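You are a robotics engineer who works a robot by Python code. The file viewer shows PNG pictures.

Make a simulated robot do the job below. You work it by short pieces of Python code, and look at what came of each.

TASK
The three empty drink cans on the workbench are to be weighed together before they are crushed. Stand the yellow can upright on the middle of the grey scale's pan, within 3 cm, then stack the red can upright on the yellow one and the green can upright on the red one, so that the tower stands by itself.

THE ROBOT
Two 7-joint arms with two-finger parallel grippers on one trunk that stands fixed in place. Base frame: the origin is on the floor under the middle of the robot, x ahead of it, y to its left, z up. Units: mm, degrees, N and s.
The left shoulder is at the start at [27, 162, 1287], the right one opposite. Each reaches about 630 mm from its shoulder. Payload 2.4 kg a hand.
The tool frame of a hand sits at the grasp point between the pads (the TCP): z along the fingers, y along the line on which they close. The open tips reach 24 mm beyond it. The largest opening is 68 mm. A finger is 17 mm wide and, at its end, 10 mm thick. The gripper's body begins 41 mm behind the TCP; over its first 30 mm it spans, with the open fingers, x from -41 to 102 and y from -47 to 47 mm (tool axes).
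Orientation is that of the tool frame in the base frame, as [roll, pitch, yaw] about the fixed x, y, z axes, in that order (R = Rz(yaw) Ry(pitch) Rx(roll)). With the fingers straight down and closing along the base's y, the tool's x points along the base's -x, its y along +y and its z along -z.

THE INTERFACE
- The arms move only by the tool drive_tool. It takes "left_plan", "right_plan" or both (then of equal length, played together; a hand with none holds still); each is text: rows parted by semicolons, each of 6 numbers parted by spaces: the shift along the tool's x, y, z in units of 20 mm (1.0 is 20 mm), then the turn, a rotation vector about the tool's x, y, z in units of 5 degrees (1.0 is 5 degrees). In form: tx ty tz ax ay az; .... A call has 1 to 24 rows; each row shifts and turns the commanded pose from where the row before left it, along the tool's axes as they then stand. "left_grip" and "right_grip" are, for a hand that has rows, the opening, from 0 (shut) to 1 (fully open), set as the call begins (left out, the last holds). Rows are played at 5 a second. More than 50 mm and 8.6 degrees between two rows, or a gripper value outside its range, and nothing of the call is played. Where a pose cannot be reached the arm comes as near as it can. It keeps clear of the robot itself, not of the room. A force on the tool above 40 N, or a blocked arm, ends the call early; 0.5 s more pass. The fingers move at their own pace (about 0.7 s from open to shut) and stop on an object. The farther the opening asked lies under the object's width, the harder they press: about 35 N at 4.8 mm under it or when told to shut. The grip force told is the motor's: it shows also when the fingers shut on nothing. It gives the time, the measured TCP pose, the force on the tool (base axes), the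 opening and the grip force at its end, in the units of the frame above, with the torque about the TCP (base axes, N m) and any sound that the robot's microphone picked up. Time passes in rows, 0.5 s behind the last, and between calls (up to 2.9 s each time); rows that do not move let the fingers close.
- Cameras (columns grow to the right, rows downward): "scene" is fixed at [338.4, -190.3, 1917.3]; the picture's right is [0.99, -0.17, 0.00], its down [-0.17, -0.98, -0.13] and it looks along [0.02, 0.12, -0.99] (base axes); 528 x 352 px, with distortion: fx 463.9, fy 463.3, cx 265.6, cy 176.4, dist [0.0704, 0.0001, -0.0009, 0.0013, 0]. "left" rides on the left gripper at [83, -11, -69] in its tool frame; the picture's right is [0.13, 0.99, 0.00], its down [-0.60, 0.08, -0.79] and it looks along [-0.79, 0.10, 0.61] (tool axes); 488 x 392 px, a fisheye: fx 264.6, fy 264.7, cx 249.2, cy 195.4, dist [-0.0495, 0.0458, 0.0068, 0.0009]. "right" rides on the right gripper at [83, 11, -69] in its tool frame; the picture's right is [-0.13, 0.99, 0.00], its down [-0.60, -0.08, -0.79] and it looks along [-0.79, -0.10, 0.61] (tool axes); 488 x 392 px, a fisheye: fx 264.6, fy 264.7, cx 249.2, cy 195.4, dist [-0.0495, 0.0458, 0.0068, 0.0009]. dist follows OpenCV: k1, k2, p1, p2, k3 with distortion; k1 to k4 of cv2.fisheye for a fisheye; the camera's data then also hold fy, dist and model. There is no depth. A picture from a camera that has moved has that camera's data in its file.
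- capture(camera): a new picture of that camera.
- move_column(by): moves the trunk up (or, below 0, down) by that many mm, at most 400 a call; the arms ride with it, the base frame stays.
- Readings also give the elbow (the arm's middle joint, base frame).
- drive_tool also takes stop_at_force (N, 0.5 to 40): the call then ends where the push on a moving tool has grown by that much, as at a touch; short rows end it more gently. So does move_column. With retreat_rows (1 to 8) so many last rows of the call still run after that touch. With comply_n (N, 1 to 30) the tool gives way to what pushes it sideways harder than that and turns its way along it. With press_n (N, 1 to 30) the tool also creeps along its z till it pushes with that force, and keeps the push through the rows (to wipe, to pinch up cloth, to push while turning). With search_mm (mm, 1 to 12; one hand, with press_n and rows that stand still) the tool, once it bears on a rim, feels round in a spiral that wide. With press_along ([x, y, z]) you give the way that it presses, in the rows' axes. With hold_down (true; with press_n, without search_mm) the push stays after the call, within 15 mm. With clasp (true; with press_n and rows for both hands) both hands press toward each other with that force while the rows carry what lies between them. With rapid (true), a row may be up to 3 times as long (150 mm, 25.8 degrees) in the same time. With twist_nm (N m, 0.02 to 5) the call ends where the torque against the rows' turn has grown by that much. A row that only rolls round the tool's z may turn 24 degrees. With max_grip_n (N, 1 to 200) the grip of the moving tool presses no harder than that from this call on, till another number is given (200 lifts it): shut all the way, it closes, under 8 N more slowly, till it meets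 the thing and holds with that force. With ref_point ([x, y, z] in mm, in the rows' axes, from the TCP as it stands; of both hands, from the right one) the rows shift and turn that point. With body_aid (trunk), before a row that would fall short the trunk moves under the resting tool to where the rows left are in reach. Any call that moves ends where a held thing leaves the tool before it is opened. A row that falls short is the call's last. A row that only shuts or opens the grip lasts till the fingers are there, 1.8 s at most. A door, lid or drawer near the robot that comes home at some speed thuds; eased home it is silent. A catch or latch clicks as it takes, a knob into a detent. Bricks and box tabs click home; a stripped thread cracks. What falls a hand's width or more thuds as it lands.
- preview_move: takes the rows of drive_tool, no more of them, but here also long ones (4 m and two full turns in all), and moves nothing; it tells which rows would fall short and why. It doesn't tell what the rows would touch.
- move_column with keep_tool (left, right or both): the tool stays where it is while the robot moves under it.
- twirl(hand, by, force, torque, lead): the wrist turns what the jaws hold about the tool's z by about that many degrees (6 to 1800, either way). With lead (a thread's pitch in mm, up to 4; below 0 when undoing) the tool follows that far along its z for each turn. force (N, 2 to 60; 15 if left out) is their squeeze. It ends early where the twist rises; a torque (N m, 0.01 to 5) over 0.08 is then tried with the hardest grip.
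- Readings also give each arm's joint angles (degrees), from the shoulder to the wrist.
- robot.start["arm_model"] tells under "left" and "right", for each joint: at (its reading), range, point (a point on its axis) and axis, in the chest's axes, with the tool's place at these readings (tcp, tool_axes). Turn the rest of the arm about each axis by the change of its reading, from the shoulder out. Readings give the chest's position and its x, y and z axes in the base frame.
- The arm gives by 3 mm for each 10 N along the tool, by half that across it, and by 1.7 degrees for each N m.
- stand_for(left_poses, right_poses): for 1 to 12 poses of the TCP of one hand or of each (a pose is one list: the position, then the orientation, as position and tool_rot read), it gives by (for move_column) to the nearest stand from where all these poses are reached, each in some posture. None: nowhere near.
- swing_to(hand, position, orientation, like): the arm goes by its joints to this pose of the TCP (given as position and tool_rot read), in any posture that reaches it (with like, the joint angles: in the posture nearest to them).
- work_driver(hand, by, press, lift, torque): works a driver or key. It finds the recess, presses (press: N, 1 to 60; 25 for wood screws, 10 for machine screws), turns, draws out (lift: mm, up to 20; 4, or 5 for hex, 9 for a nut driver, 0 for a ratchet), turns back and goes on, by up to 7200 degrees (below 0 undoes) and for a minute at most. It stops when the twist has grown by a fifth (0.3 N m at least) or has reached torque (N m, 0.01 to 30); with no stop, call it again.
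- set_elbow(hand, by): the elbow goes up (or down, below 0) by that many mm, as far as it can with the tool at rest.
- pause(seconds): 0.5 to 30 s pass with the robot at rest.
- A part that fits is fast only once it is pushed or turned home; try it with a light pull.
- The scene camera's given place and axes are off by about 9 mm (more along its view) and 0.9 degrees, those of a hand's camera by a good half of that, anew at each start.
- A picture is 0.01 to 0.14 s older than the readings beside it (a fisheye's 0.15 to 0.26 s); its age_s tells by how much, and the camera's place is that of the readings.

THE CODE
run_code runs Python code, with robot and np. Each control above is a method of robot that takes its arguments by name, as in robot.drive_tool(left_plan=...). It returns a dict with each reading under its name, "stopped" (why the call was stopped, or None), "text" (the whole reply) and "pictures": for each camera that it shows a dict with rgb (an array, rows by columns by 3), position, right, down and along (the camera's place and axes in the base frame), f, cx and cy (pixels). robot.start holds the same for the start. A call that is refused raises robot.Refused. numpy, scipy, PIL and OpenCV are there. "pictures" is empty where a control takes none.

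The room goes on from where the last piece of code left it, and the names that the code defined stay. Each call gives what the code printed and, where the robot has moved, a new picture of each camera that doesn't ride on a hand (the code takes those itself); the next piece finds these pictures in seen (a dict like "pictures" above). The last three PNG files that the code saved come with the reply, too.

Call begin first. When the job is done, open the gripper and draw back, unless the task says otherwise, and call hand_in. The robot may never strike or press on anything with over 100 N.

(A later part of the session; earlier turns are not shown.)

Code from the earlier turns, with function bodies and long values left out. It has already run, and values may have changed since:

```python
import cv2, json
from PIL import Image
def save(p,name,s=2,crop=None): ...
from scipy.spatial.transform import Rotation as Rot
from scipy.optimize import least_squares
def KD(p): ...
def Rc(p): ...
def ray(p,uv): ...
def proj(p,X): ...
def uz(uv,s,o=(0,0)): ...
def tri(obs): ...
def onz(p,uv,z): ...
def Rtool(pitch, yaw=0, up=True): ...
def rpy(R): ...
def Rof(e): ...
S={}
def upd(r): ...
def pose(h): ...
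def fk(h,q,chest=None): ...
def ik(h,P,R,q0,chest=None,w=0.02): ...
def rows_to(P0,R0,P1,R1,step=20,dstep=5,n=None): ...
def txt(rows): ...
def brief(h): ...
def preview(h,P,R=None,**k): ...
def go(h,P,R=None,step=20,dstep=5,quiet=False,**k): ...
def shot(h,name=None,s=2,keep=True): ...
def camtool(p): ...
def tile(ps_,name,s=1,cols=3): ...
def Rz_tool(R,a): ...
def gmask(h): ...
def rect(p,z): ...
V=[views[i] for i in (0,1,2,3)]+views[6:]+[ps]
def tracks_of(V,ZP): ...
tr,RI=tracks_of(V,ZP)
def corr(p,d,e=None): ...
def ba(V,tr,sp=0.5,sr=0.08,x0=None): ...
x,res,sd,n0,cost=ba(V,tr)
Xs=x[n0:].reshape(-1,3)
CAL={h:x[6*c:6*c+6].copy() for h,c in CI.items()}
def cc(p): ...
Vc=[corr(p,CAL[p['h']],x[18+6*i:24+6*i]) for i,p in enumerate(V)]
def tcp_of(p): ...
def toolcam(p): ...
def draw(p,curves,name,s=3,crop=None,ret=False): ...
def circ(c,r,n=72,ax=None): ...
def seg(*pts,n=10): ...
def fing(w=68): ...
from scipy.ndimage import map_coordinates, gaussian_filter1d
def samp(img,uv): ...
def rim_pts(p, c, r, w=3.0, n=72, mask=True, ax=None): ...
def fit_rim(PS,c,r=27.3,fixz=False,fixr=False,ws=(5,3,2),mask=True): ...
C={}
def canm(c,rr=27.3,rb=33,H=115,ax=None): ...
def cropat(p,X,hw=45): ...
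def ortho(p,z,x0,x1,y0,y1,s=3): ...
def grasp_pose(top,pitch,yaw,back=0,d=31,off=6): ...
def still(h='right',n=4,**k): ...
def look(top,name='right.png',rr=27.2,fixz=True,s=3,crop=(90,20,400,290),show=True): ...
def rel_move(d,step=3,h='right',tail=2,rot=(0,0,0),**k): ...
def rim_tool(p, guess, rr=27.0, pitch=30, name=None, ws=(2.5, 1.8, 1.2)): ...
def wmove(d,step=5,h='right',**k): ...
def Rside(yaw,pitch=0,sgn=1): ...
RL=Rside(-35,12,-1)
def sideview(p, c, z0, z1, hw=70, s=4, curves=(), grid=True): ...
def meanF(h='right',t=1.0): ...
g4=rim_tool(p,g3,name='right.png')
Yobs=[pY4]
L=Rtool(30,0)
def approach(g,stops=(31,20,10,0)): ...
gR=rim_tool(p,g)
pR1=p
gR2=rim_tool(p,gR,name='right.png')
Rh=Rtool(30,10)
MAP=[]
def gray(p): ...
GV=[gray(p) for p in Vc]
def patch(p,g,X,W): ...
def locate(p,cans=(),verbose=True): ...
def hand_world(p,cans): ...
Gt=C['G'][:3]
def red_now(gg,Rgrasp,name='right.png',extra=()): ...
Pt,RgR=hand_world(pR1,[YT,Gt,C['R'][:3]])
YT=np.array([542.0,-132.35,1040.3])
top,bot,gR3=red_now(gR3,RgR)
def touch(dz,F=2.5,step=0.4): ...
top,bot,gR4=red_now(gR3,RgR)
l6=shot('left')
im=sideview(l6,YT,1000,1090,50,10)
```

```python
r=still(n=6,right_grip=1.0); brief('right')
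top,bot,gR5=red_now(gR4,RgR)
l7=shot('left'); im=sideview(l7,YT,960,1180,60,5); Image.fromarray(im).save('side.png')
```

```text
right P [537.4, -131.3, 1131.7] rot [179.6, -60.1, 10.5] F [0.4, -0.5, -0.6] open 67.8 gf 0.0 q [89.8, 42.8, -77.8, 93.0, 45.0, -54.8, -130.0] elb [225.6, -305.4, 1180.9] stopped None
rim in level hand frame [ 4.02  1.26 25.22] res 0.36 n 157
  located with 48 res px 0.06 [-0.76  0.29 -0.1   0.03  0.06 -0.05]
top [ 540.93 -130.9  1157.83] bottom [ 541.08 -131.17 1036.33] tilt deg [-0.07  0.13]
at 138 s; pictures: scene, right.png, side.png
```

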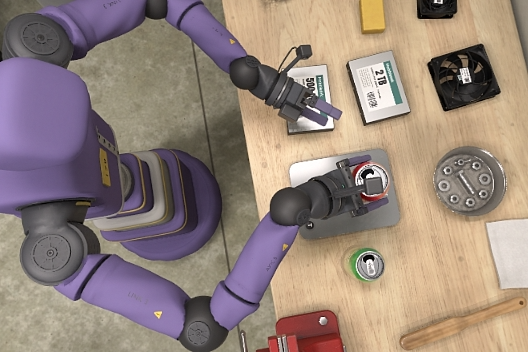

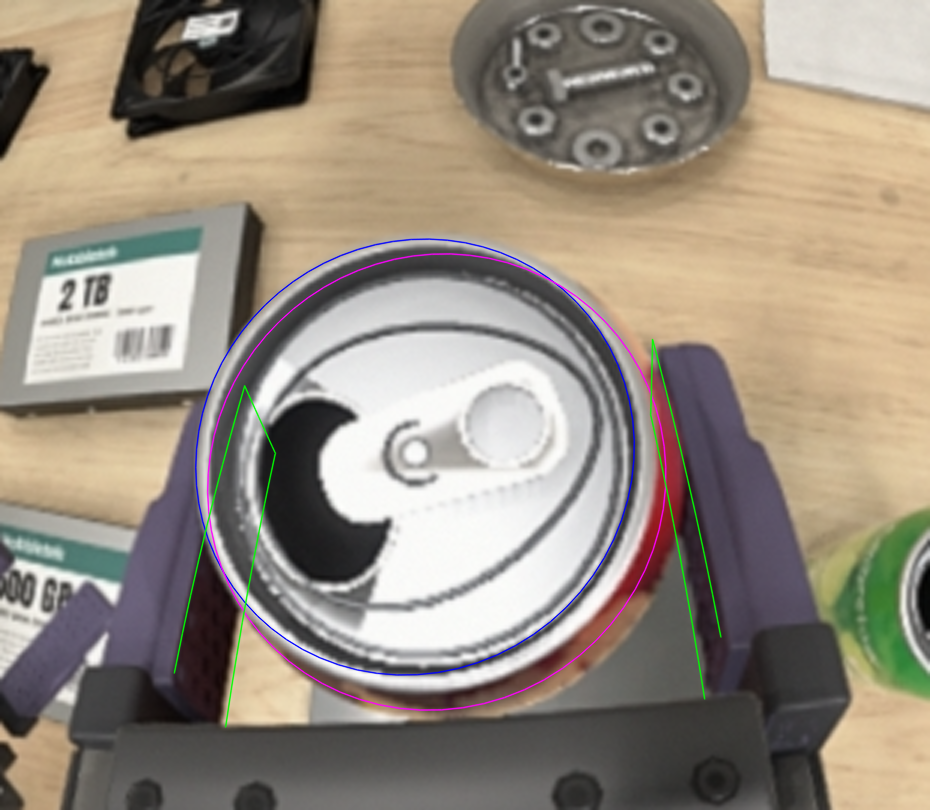

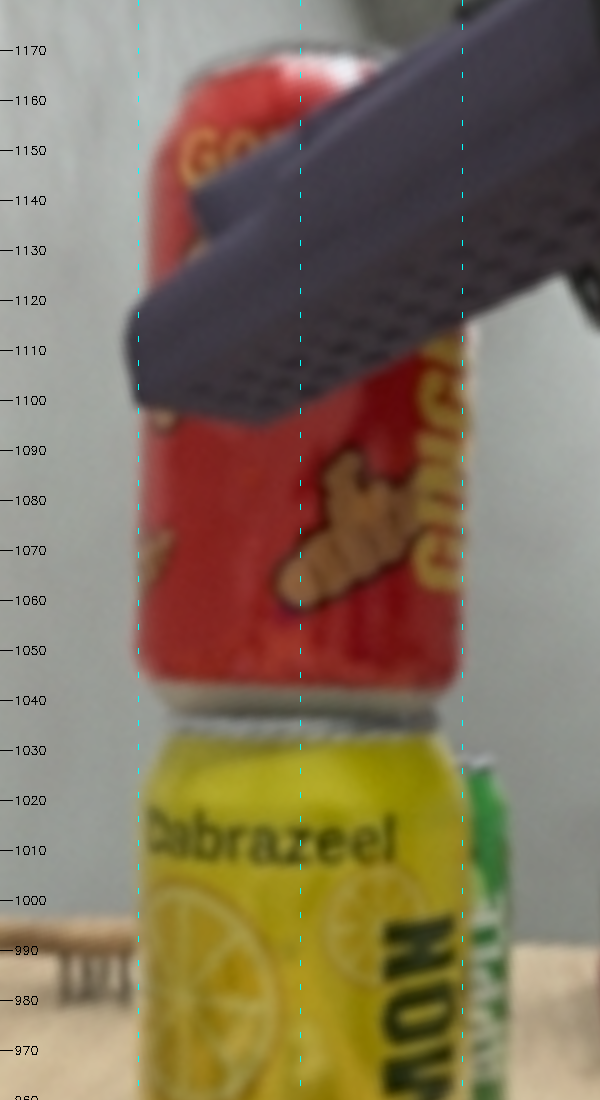

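```python
def world_can(p,gg,others):
    Pt,Rt=tcp_of(p); top=Pt+Rt@L.T@gg
    Pt,Rt=hand_world(p,[top]+list(others)); return Pt+Rt@L.T@gg,Pt,Rt
upd(robot.pause(seconds=1))
p=shot('right'); gR5=rim_tool(p,[2.6,-0.9,28],name='right.png',ws=(1.2,1.0,0.8))
print(world_can(p,gR5,[YT,Gt])[0])
def avgshot(h,n=4):
    ps_=[]
    for i in range(n):
        ps_.append(shot(h,keep=False))
        if i<n-1: upd(robot.pause(seconds=0.5))
    p=dict(ps_[-1]); p['rgb']=np.round(np.mean([q['rgb'].astype(float) for q in ps_],0)).astype(np.uint8); return p
l7=avgshot('left'); a=sideview(l6,YT,1015,1065,50,10); b=sideview(l7,YT,1015,1065,50,10); Image.fromarray(np.vstack([a,b])).save('side.png')
def edges(p,c,zs,dz=3):
    out=[]
    for z in zs:
        im=sideview(p,c,z-dz,z+dz,50,10,grid=False).astype(float).mean(0)
        gmag=np.linalg.norm(gaussian_filter1d(im,6,axis=0,order=1),axis=1)
        a=120+gmag[120:280].argmax(); b=720+gmag[720:880].argmax(); out.append((z,a/10-50,b/10-50,(a+b)/20-50))
    return np.array(out)
zs=[960,975,990,1005,1015,1029,1050,1060,1070,1080,1090]
print(np.c_[edges(l6,YT,zs),edges(l7,YT,zs)[:,1:]])
```

```text
rim in level hand frame [ 2.06 -0.73 28.57] res 0.18 n 173
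  located with 48 res px 0.06 [-0.73  0.28 -0.1   0.03  0.06 -0.05]
[ 539.37 -133.2  1161.2 ]
[[ 960.    -31.8    34.4     1.3   -31.6    34.4     1.4 ]
 [ 975.    -31.3    30.4    -0.45  -31.2    30.4    -0.4 ]
 [ 990.    -33.7    30.7    -1.5   -33.7    30.7    -1.5 ]
 [1005.    -31.7    36.4     2.35  -31.5    36.4     2.45]
 [1015.    -31.1    34.2     1.55  -31.     34.3     1.65]
 [1029.    -28.1    27.6    -0.25  -27.9    27.7    -0.1 ]
 [1050.    -32.4    32.4     0.    -32.7    31.8    -0.45]
 [1060.    -32.1    32.2     0.05  -32.2    32.1    -0.05]
 [1070.    -32.6    23.     -4.8   -32.5    23.     -4.75]
 [1080.    -32.4    32.6     0.1   -31.9    32.6     0.35]
 [1090.    -32.4    32.4     0.    -31.6    32.5     0.45]]
at 140 s; pictures: scene, right.png, side.png
```

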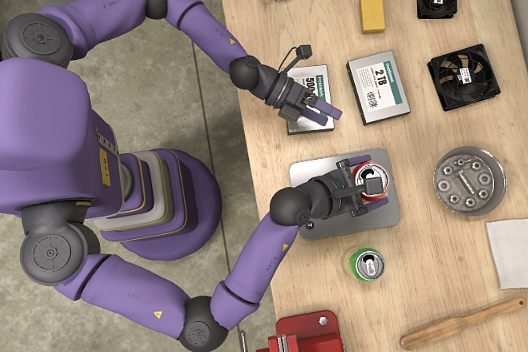

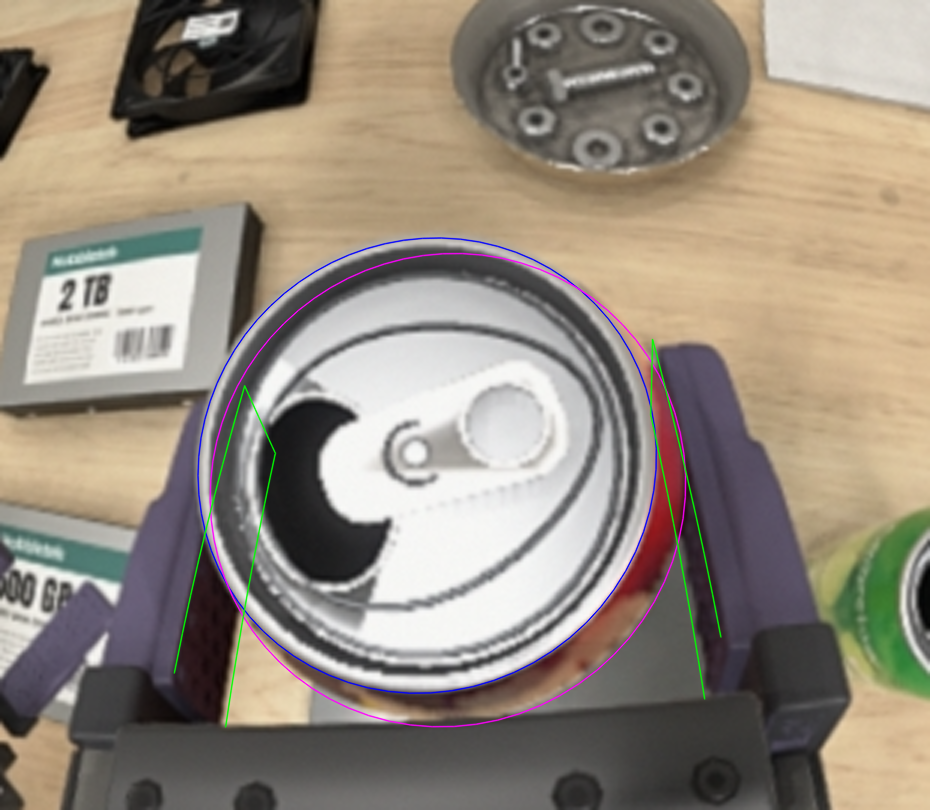

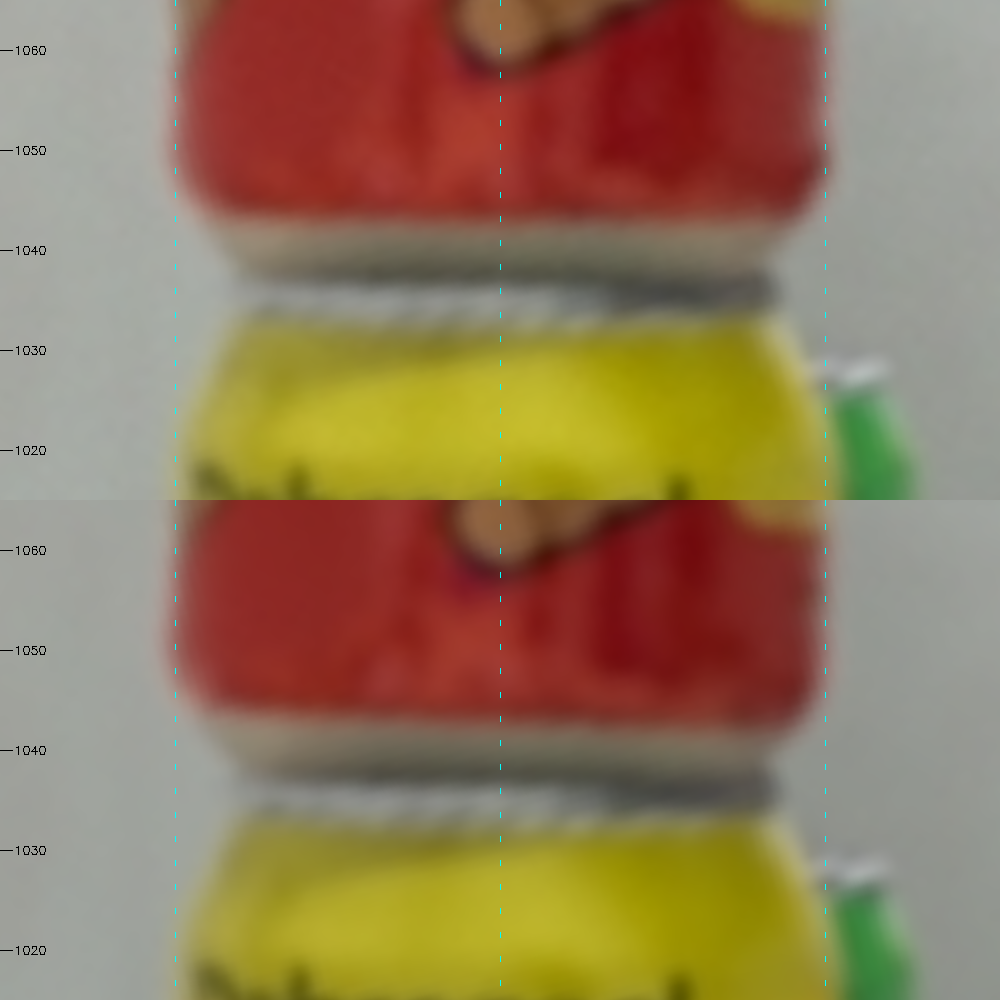

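```python
for t in (5,10):
    upd(robot.pause(seconds=t)); p=shot('right',keep=False); gR5=rim_tool(p,gR5,name='right.png',ws=(1.0,0.8)); print(world_can(p,gR5,[YT,Gt])[0], S['right_opening'])
save(p,'right2.png',8,(280,115,350,215))
```

```text
rim in level hand frame [ 2.07 -0.72 28.53] res 0.17 n 175
  located with 48 res px 0.06 [-0.74  0.34  0.01  0.02  0.06 -0.05]
[ 539.37 -133.14 1161.15] 67.8
rim in level hand frame [ 2.21 -0.87 28.37] res 0.16 n 177
  located with 48 res px 0.05 [-0.77  0.27 -0.05  0.03  0.06 -0.05]
[ 539.5  -133.32 1161.03] 67.8
at 155 s; pictures: scene, right.png, right2.png
```

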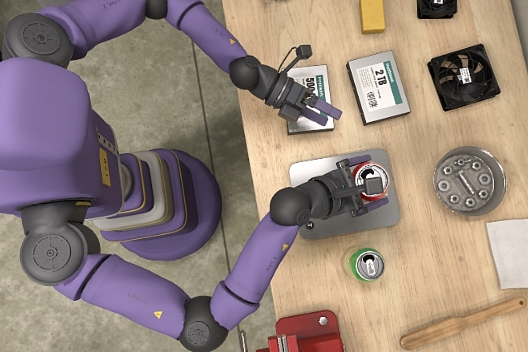

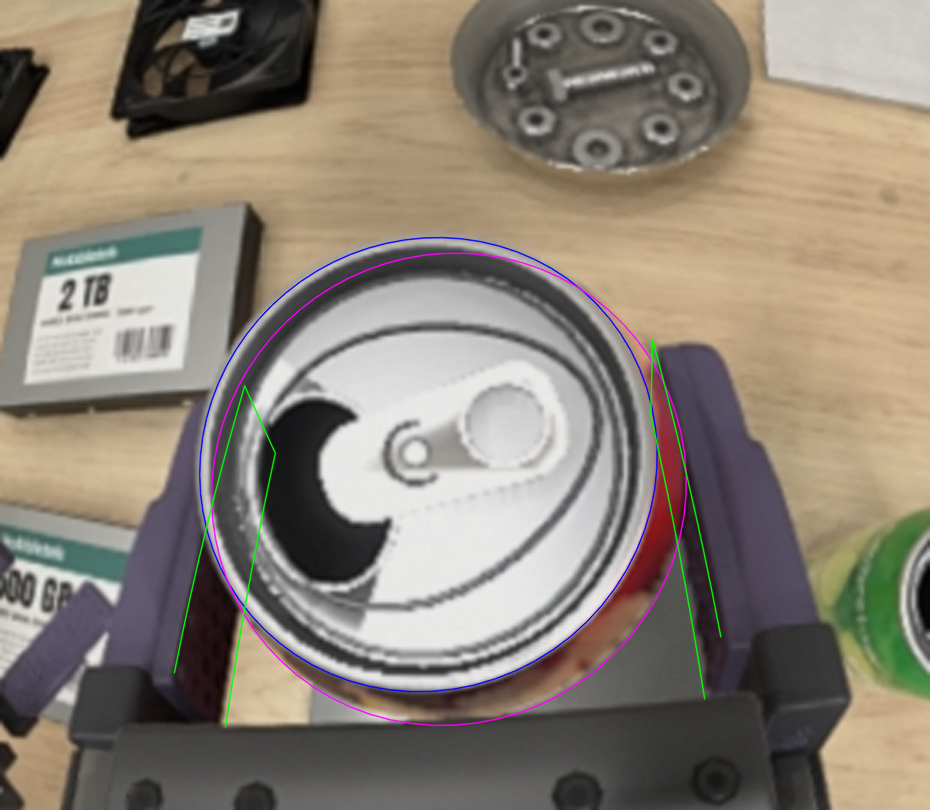

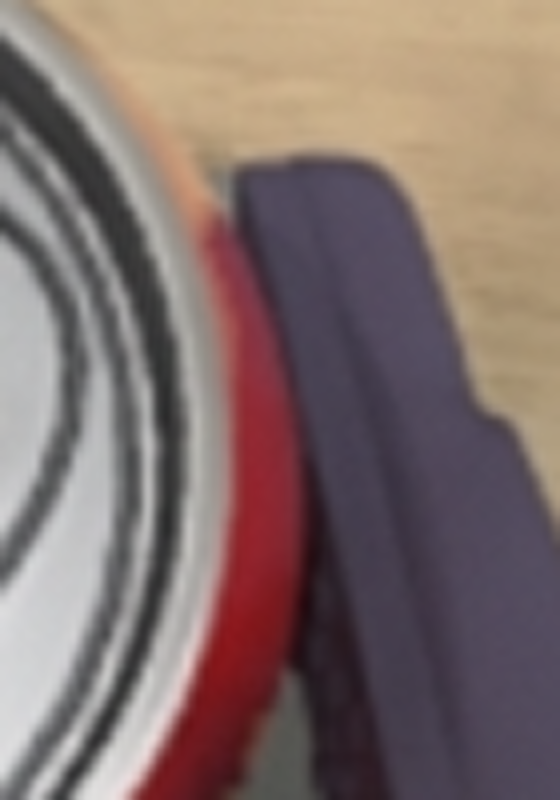

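```python
def side_u(p,c,zs,dz=2):
    e=edges(p,c,zs,dz); return e
def status(gg,c=None,zs=(1052,1058,1082,1090),others=None,z0=1015,z1=1095,ws=(1.2,0.9),dzs=0):
    c=YT if c is None else c
    p=shot('right',keep=False); gg=rim_tool(p,gg,name='right.png',ws=ws)
    top,Pt,Rt=world_can(p,gg,[YT,Gt] if others is None else others)
    roll=np.degrees(np.arcsin(Rt[2,1]))
    l=shot('left',keep=False); e=edges(l,c,np.array(zs)+dzs,2)
    print('top',top,'rel',top-c,'TCP',Pt,'pad-line z tilt %.2f'%roll,'pitch %.2f'%np.degrees(-np.arcsin(Rt[2,2])),'| side centres',e[:,3],'widths',e[:,2]-e[:,1])
    Image.fromarray(sideview(l,c,z0,z1,50,8)).save('side.png')
    return gg,top,Rt,l
r=still(n=10,right_grip=0.0,max_grip_n=5); brief('right')
gg,top,Rt,l=status([2.1,-0.2,28.5])
```

```text
right P [536.5, -130.5, 1132.1] rot [179.7, -60.0, 10.4] F [-0.1, 0.2, -0.6] open 65.4 gf 4.5 q [89.9, 42.8, -77.8, 93.2, 45.1, -55.0, -129.9] elb [230.4, -304.0, 1183.0] stopped None
rim in level hand frame [ 2.18 -0.31 28.39] res 0.10 n 179
  located with 48 res px 0.06 [ 0.23  0.83 -0.03  0.07  0.04 -0.02]
top [ 538.55 -131.99 1161.17] rel [ -3.45   0.36 120.87] TCP [ 536.37 -132.13 1132.78] pad-line z tilt 0.13 pitch 29.96 | side centres [0.   0.   0.45 0.7 ] widths [65.  64.4 64.1 64.2]
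at 158 s; pictures: scene, right.png, side.png
```

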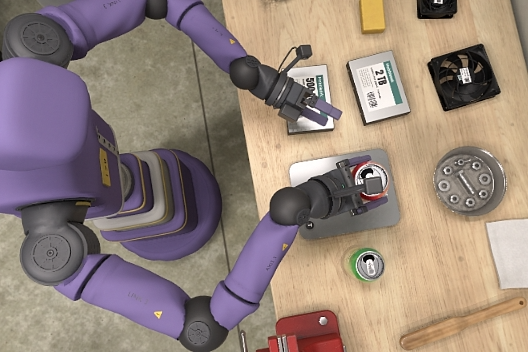

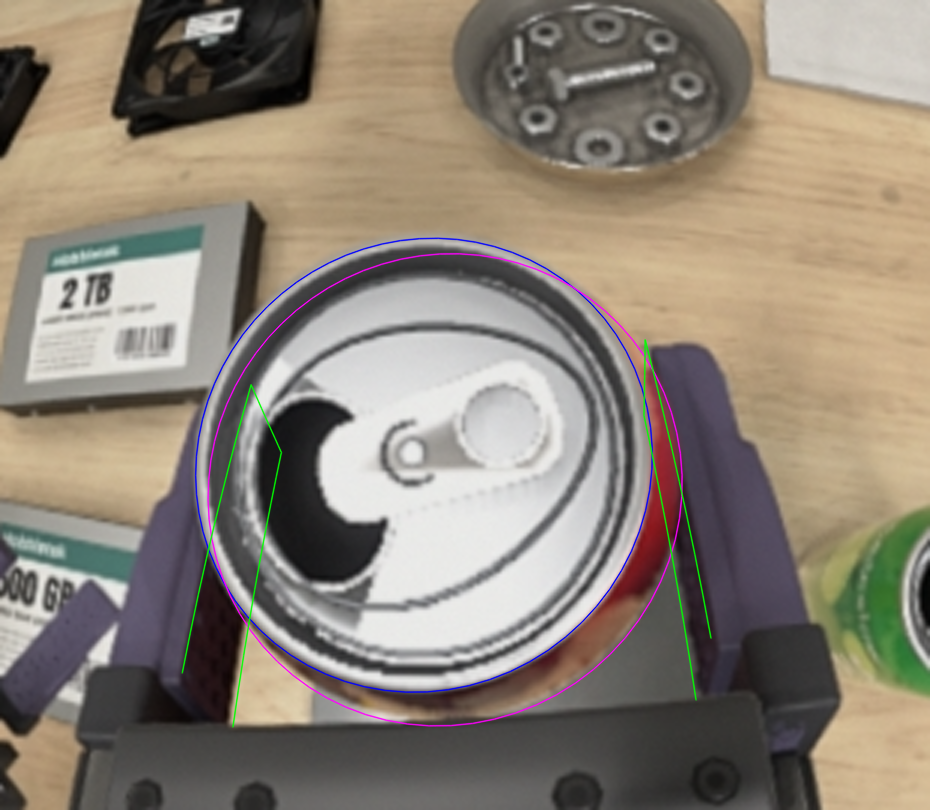

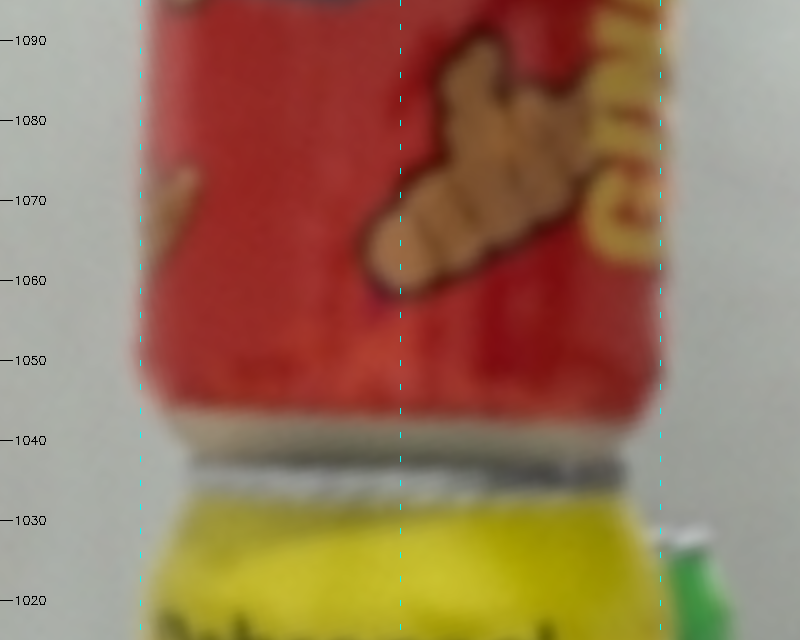

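```python
wmove([0,0,4],1)
hd=np.array([np.cos(np.radians(10)),np.sin(np.radians(10)),0]); lf=np.array([-hd[1],hd[0],0])
rel_move(pose('right')[1].T@(hd*2.0+lf*-0.6),0.5,rot=(0,-1.5,0))
gg,top,Rt,l=status(gg,dzs=4)
```

```text
right P [536.3, -131.8, 1136.9] rot [179.7, -60.0, 10.4] F [0.0, 0.5, -0.1] open 65.4 gf 4.7 q [90.4, 42.8, -77.6, 93.1, 45.7, -55.4, -130.3] elb [227.2, -306.1, 1183.4] stopped None
right P [537.6, -132.6, 1136.4] rot [179.7, -58.6, 10.5] F [0.0, -0.5, -0.4] open 65.4 gf 4.5 q [91.0, 42.2, -77.7, 91.7, 47.8, -56.0, -132.0] elb [227.4, -303.8, 1186.8] stopped None
rim in level hand frame [ 2.19 -0.34 28.48] res 0.11 n 179
  located with 50 res px 0.06 [-0.14  0.06 -0.45  0.02  0.02  0.03]
top [ 540.72 -132.99 1165.16] rel [ -1.28  -0.64 124.86] TCP [ 537.85 -133.24 1136.74] pad-line z tilt 0.16 pitch 31.36 | side centres [0.85 0.9  0.45 1.1 ] widths [64.5 64.4 63.7 64.8]
at 161 s; pictures: scene, right.png, side.png
```

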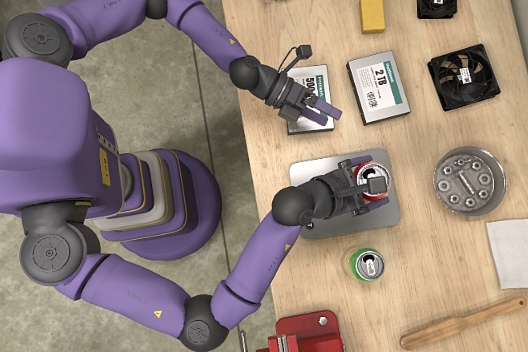

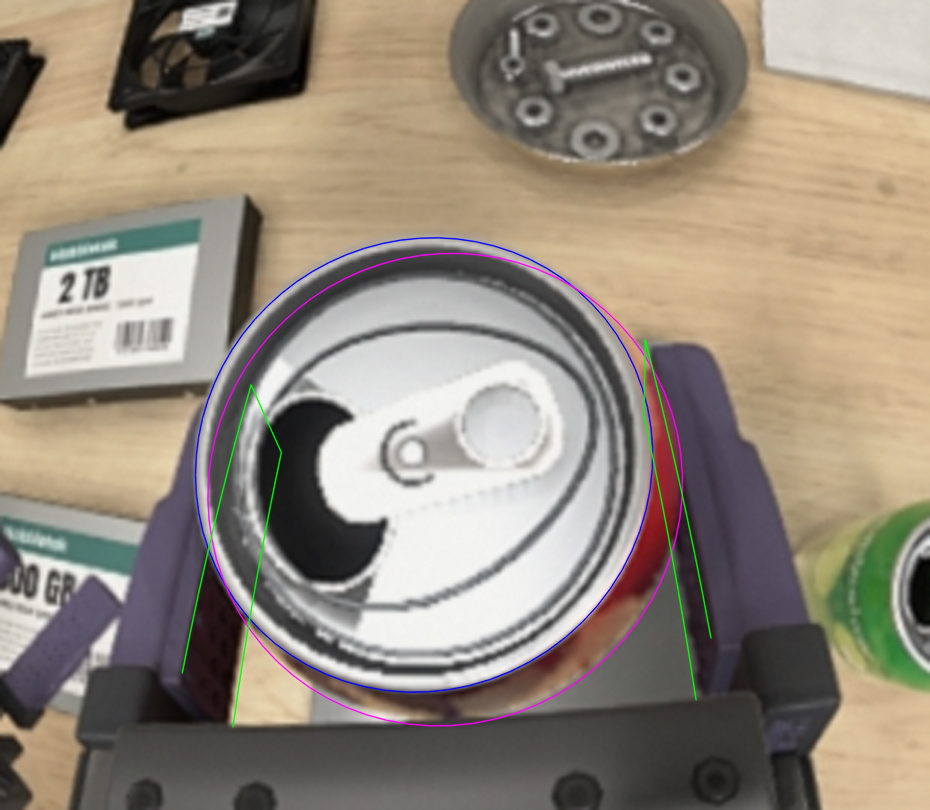

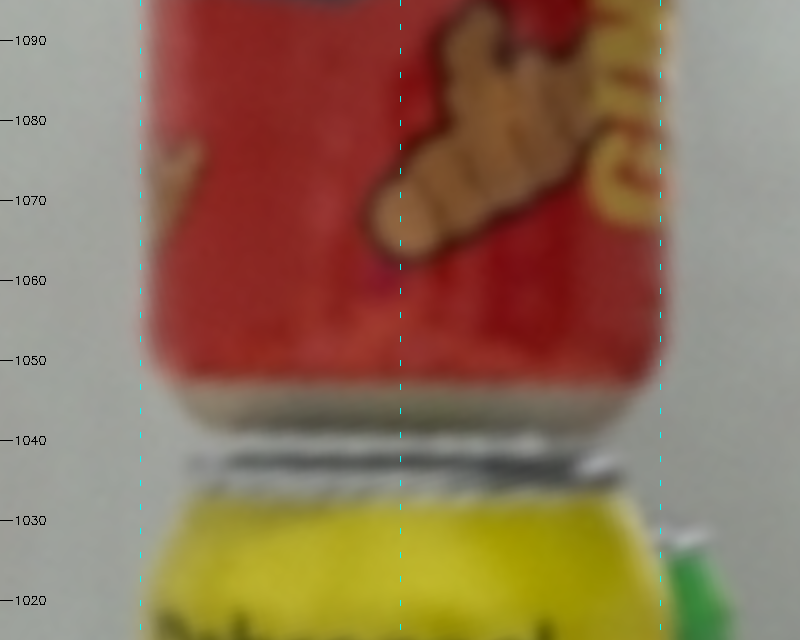

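```python
wmove(hd*0.5+lf*0.7+np.array([0,0,-2.5]),0.4,stop_at_force=2.5)
gg,top,Rt,l=status(gg,dzs=1.5)
```

```text
right P [539.4, -131.6, 1134.6] rot [179.7, -58.6, 10.4] F [-0.3, 0.1, -1.0] open 65.4 gf 5.3 q [90.7, 41.9, -77.9, 91.4, 47.3, -55.8, -131.7] elb [228.1, -304.5, 1184.1] stopped None
rim in level hand frame [ 2.19 -0.34 28.48] res 0.11 n 179
  located with 49 res px 0.07 [-0.16 -0.01  0.28  0.05  0.02 -0.02]
top [ 541.64 -131.52 1162.7 ] rel [ -0.36   0.83 122.4 ] TCP [ 538.79 -131.77 1134.28] pad-line z tilt 0.15 pitch 31.32 | side centres [-0.65 -0.65 -0.75 -0.75] widths [64.7 64.3 64.1 63.9]
at 163 s; pictures: scene, right.png, side.png
```

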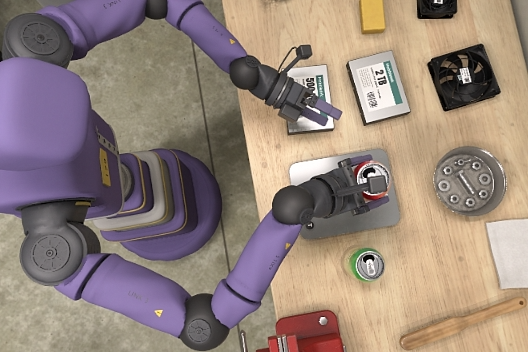

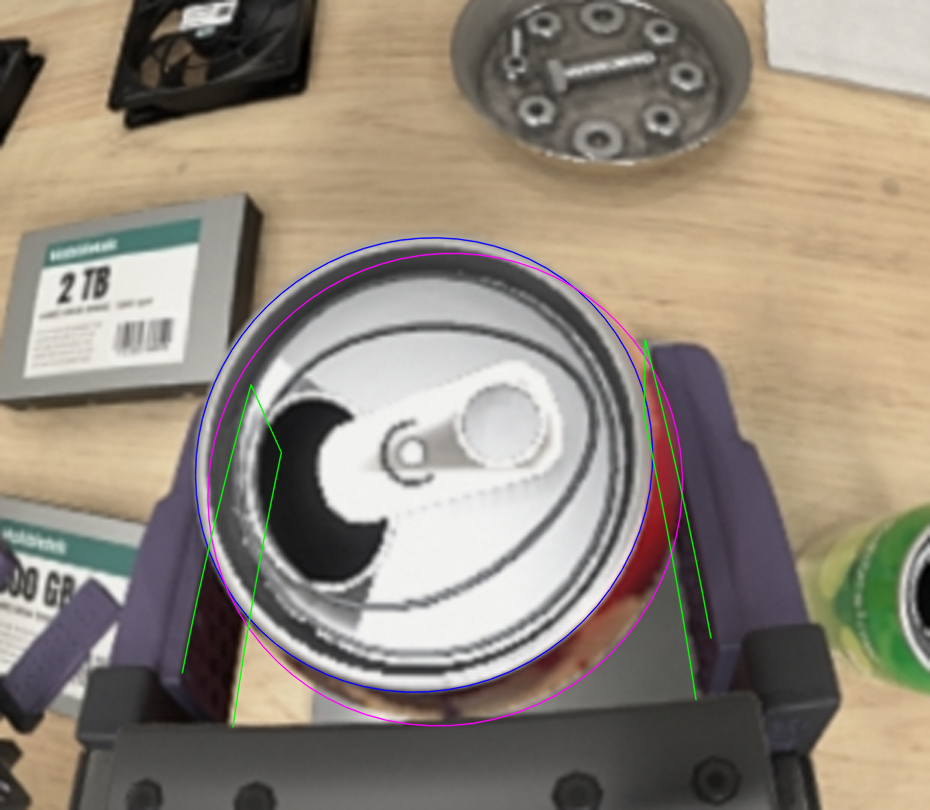

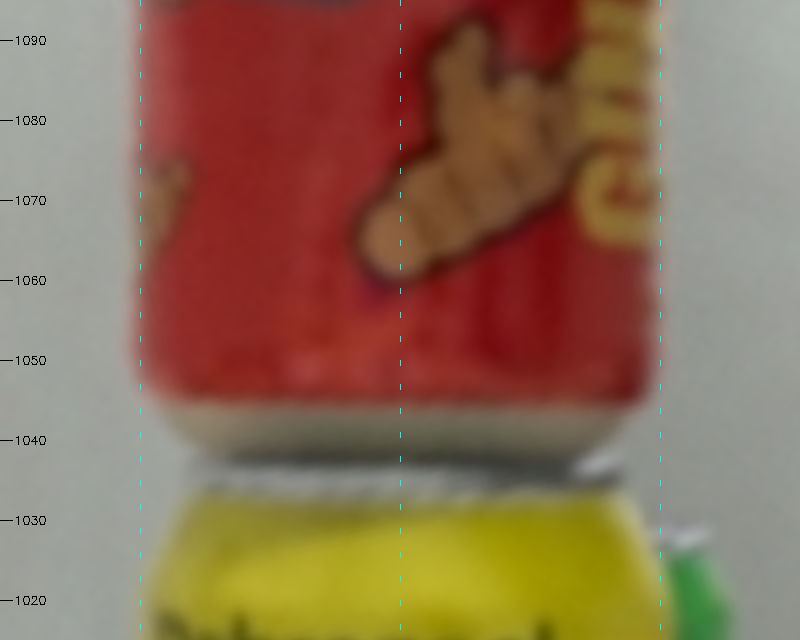

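```python
import io, contextlib
def meas(gg,c,zs,others):
    with contextlib.redirect_stdout(io.StringIO()):
        p=shot('right',keep=False); gg=rim_tool(p,gg,ws=(1.0,0.8))
        top,Pt,Rt=world_can(p,gg,others)
    l=shot('left',keep=False); e=edges(l,c,zs,2)
    u=float(np.mean(e[:,3])); v=(top-c)@lf-121*Rt[2,1]
    return gg,top,u,v,l,p
def trim(gg,c,zs,others,u0,zt,n=10,gain=0.6,tol=0.3):
    for i in range(n):
        gg,top,u,v,l,p=meas(gg,c,zs,others)
        print('u %.2f v %.2f z %.2f topx %.2f'%(u,v,top[2],(top-c)@hd),'F',S['right_contact_force'],'in hand',gg)
        if abs(u-u0)<tol and abs(v)<tol and abs(top[2]-zt)<0.45: print('good'); break
        if np.linalg.norm(S['right_contact_force'])>4: print('force'); break
        if i==n-1: break
        d=gain*(hd*(u-u0)-lf*v+np.array([0,0,zt-top[2]])); d=np.clip(d,-0.8,0.8)
        with contextlib.redirect_stdout(io.StringIO()): wmove(d,0.4,tail=3)
    return gg,top,l,p
gg,top,l,p=trim(gg,YT,[1053,1059],[YT,Gt],0.3,1161.4)
Image.fromarray(sideview(l,YT,1015,1095,50,8)).save('side.png')
```

```text
u -0.60 v 0.55 z 1162.66 topx -0.22 F [-0.3, 0.1, -1.0] in hand [ 2.18 -0.33 28.47]
u -0.40 v 0.48 z 1161.98 topx -0.56 F [-0.5, 0.3, -0.4] in hand [ 2.18 -0.34 28.48]
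u 0.65 v 0.65 z 1162.09 topx -1.52 F [0.3, 0.4, 0.1] in hand [ 2.17 -0.3  28.44]
u 0.45 v -0.64 z 1161.28 topx -1.06 F [-0.3, 0.6, 0.1] in hand [ 2.23 -0.31 28.43]
u 0.45 v -0.65 z 1161.25 topx -1.07 F [-0.4, 0.4, -0.1] in hand [ 2.23 -0.3  28.41]
u 0.28 v 0.19 z 1161.59 topx -0.61 F [0.3, 0.6, -0.4] in hand [ 2.22 -0.29 28.42]
good
at 168 s; pictures: scene, side.png
```

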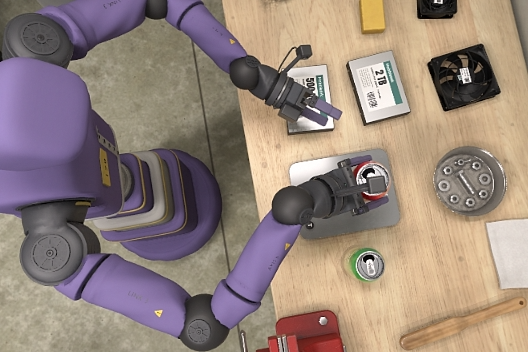

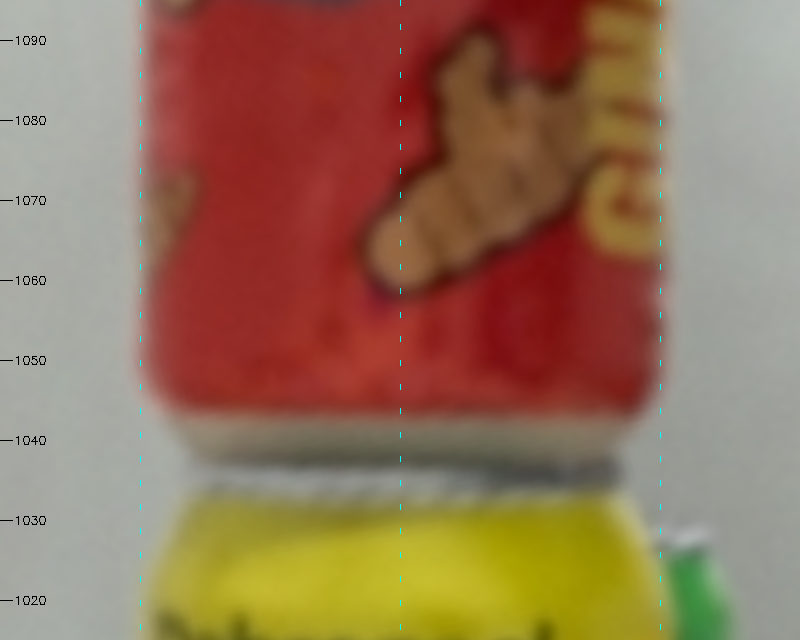

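```python
r=still(n=1,right_grip=1.0); brief('right')
upd(robot.pause(seconds=1))
gg,top,Rt,l=status(gg,ws=(2.2,1.2,0.9))
```

```text
right P [537.3, -131.6, 1132.3] rot [179.8, -58.6, 10.4] F [-0.5, -0.6, -0.3] open 67.9 gf 0.1 q [90.5, 42.1, -77.9, 91.8, 47.2, -55.8, -131.5] elb [231.1, -302.4, 1185.7] stopped None
rim in level hand frame [ 2.66 -1.05 28.43] res 0.20 n 179
  located with 50 res px 0.06 [-0.25 -0.18 -0.69 -0.06 -0.02  0.01]
top [ 541.5  -132.77 1161.44] rel [ -0.5   -0.42 121.14] TCP [ 538.01 -132.39 1133.08] pad-line z tilt 0.10 pitch 31.42 | side centres [0.35 0.15 0.15 0.05] widths [64.7 64.1 63.9 63.7]
at 170 s; pictures: scene, right.png, side.png
```

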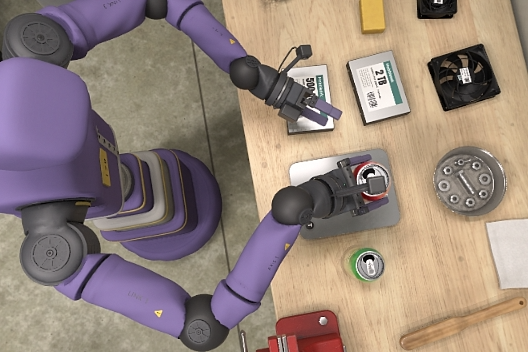

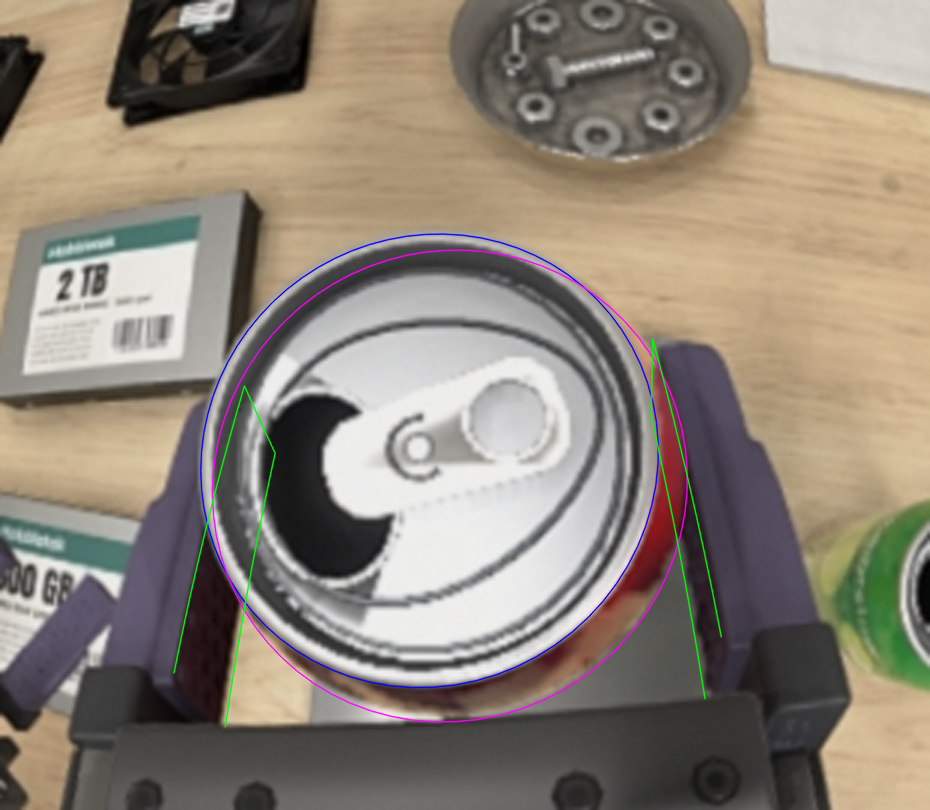

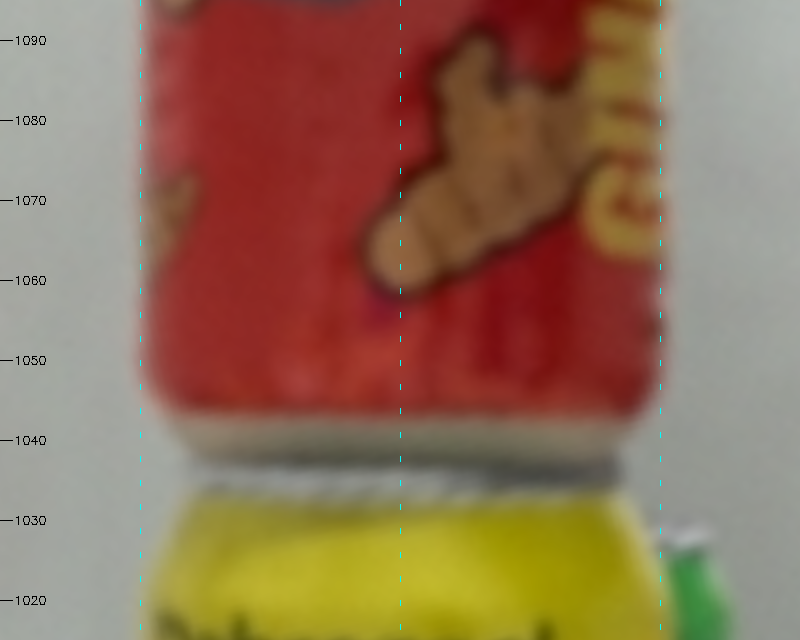

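```python
def centre_open(gg,n=5,tol=0.3):
    for i in range(n):
        e=gg[1]+0.3
        if abs(e)<tol: break
        with contextlib.redirect_stdout(io.StringIO()): rel_move([0,-np.clip(0.6*e,-.5,.5),0],0.5,tail=2)
        p=shot('right',keep=False); gg=rim_tool(p,gg,name='right.png',ws=(1.6,1.0,0.8)); print(world_can(p,gg,[YT,Gt])[0]-YT)
    return gg
gg=centre_open(gg)
```

```text
rim in level hand frame [ 2.66 -1.02 28.42] res 0.20 n 178
  located with 50 res px 0.06 [-0.3  -0.24 -0.69 -0.06 -0.02  0.01]
[ -0.55  -0.37 121.13]
rim in level hand frame [ 2.97 -0.44 28.5 ] res 0.15 n 176
  located with 49 res px 0.06 [ 0.65  0.57 -0.56  0.04  0.01 -0.11]
[ -0.89  -0.43 121.06]
at 172 s; pictures: scene, right.png
```

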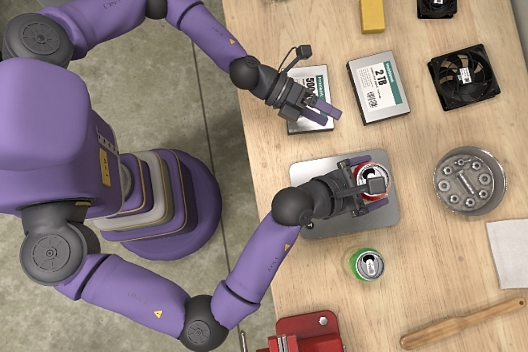

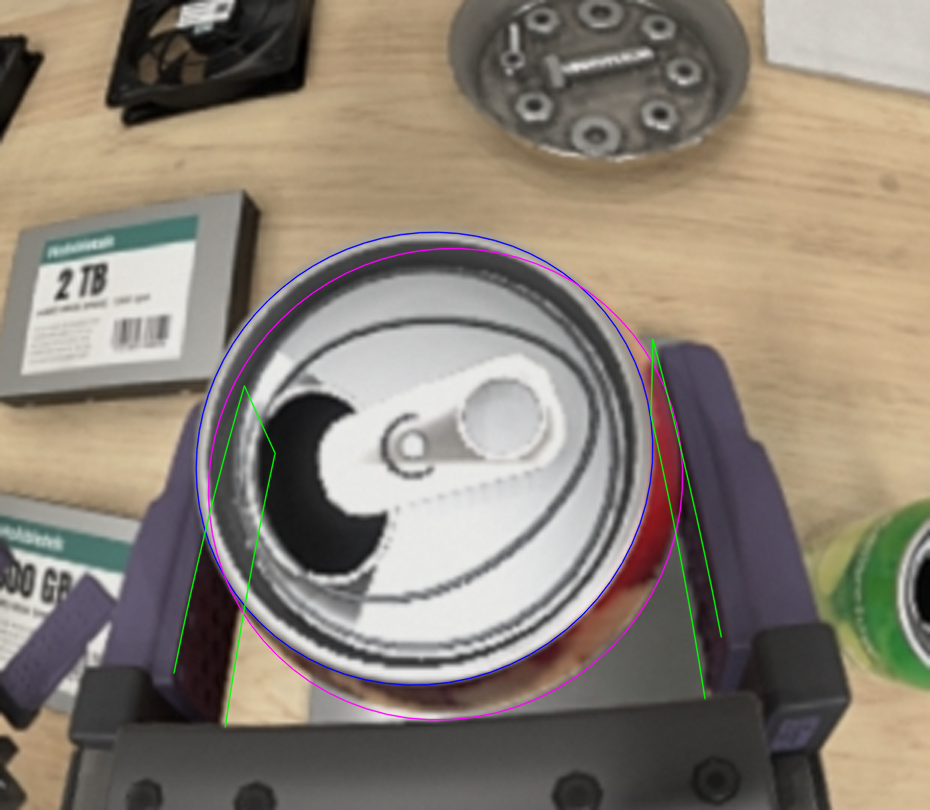

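```python
def retreat(gg,ref,others,steps=(5,5,5,5,6,8,14)):
    tops=[]
    for d in steps:
        e=gg[1]+0.3; dy=float(np.clip(0.4*e,-.4,.4))
        with contextlib.redirect_stdout(io.StringIO()):
            r=rel_move([0,-dy,-d],1.5)
            p=shot('right',keep=False); gg=rim_tool(p,gg+d*np.array([.866,0,-.5])-[0,dy,0],name='right.png',ws=(2.2,1.4,0.9))
            top=world_can(p,gg,others)[0]
        tops.append(top); print('in hand',gg,'top rel',top-ref)
        if np.linalg.norm((top-ref)[:2])>2.0 or r['stopped']: print('can moved?'); break
    return gg,np.array(tops)
gg,tops=retreat(gg,YT+[-0.7,-0.4,121.1],[YT,Gt])
l8=shot('left'); Image.fromarray(sideview(l8,YT,900,1200,80,3)).save('side.png')
```

```text
in hand [ 7.44  0.13 27.22] top rel [ 0.04 -0.    0.38]
in hand [10.4  -1.03 24.53] top rel [-0.13  0.02  0.46]
in hand [15.01 -0.83 22.37] top rel [-0.01 -0.32  0.61]
in hand [19.68  0.34 18.91] top rel [-0.07 -0.13  0.72]
in hand [23.9  -0.1  18.05] top rel [-0.25 -0.28  1.04]
in hand [30.51  0.66 13.72] top rel [-0.91 -0.52  1.08]
in hand [42.18 -1.09  6.49] top rel [-1.16 -0.54  1.64]
at 183 s; pictures: scene, right.png, side.png
```

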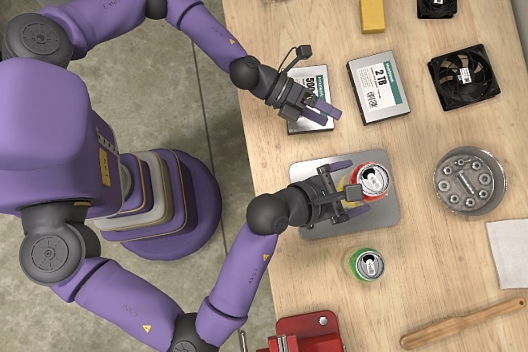

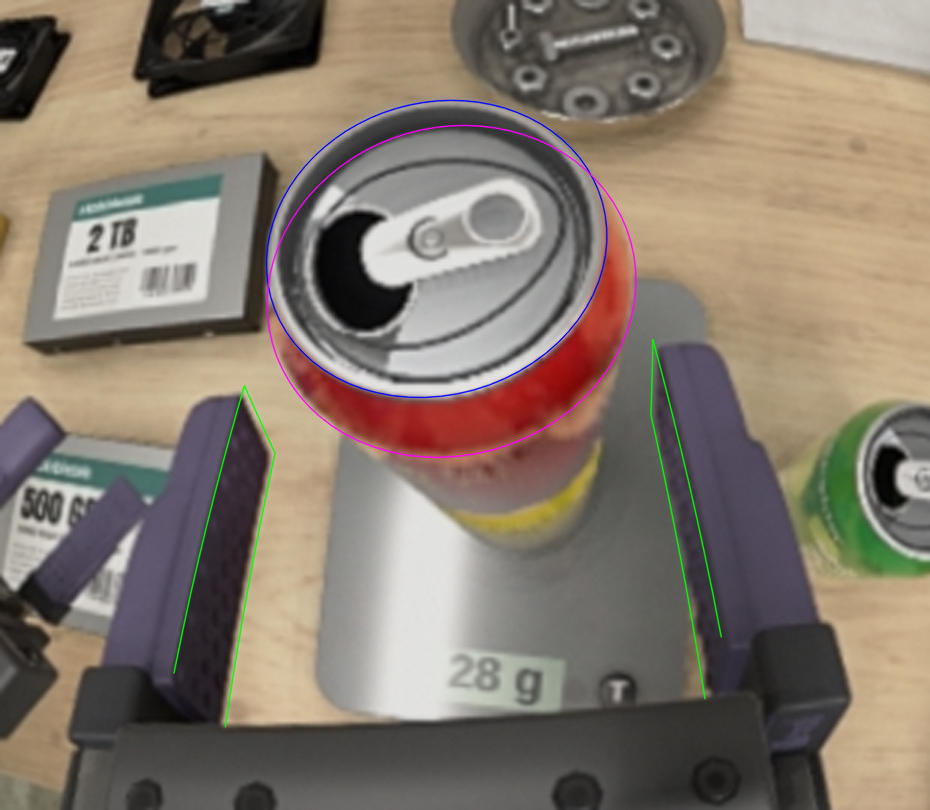

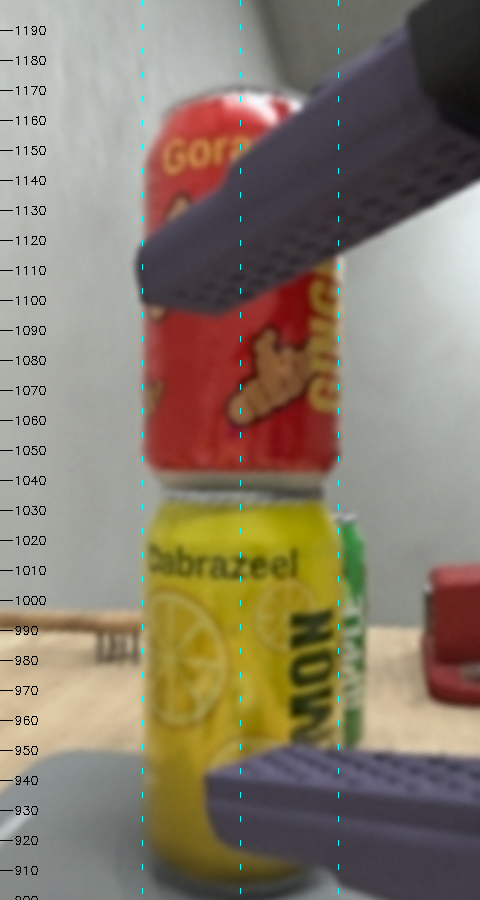

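```python
RT=YT+[-0.7,-0.4,121.1]
go('right',[480,-143,1215],Rtool(30,10),step=10)
upd(robot.pause(seconds=0.5)); p=shot('right')
e=locate(p,[RT,YT,Gt]); q=corr(p,CAL['right'],e); print(fit_rim([q],RT,27.1,fixz=True,ws=(2,1.5)),RT)
draw(q,canm(RT,27.1,32.5,121),'right.png',2)
go('right',[440,-150,1215],Rtool(30,10),step=12)
go('right',[440,-268,1200],Rtool(30,-6),step=15,dstep=3)
P,R=grasp_pose(C['G'],30,-6,42)
preview('right',P+[0,0,70],R)
preview('left',[503,22,1165],RL)
```

```text
right P [480.5, -144.5, 1216.8] rot [-180.0, -59.7, 10.1] F [0.1, -0.3, -0.8] open 67.9 gf 0.0 q [100.4, 50.3, -71.7, 106.5, 57.4, -69.5, -131.5] elb [204.2, -331.3, 1217.8] stopped None
  located with 48 res px 0.07 [ 0.44 -0.04 -0.46  0.01  0.01 -0.01]
(array([ 541.38, -132.65, 1161.4 ,   27.29]), np.float64(0.19922632695395137), 71) [ 541.3  -132.75 1161.4 ]
right P [438.8, -148.8, 1213.1] rot [179.8, -60.1, 9.8] F [0.0, -0.3, -0.3] open 67.9 gf 0.1 q [100.4, 56.9, -70.1, 119.0, 57.7, -73.6, -125.9] elb [183.0, -349.4, 1216.4] stopped None
right P [441.8, -267.3, 1201.2] rot [-179.4, -60.0, -6.4] F [0.1, 0.3, -0.6] open 67.9 gf 0.0 q [96.3, 72.0, -69.1, 115.7, 55.2, -70.8, -128.6] elb [131.6, -381.0, 1203.9] stopped None
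every row is in reach
every row is in reach
at 188 s; pictures: scene, right.png
```

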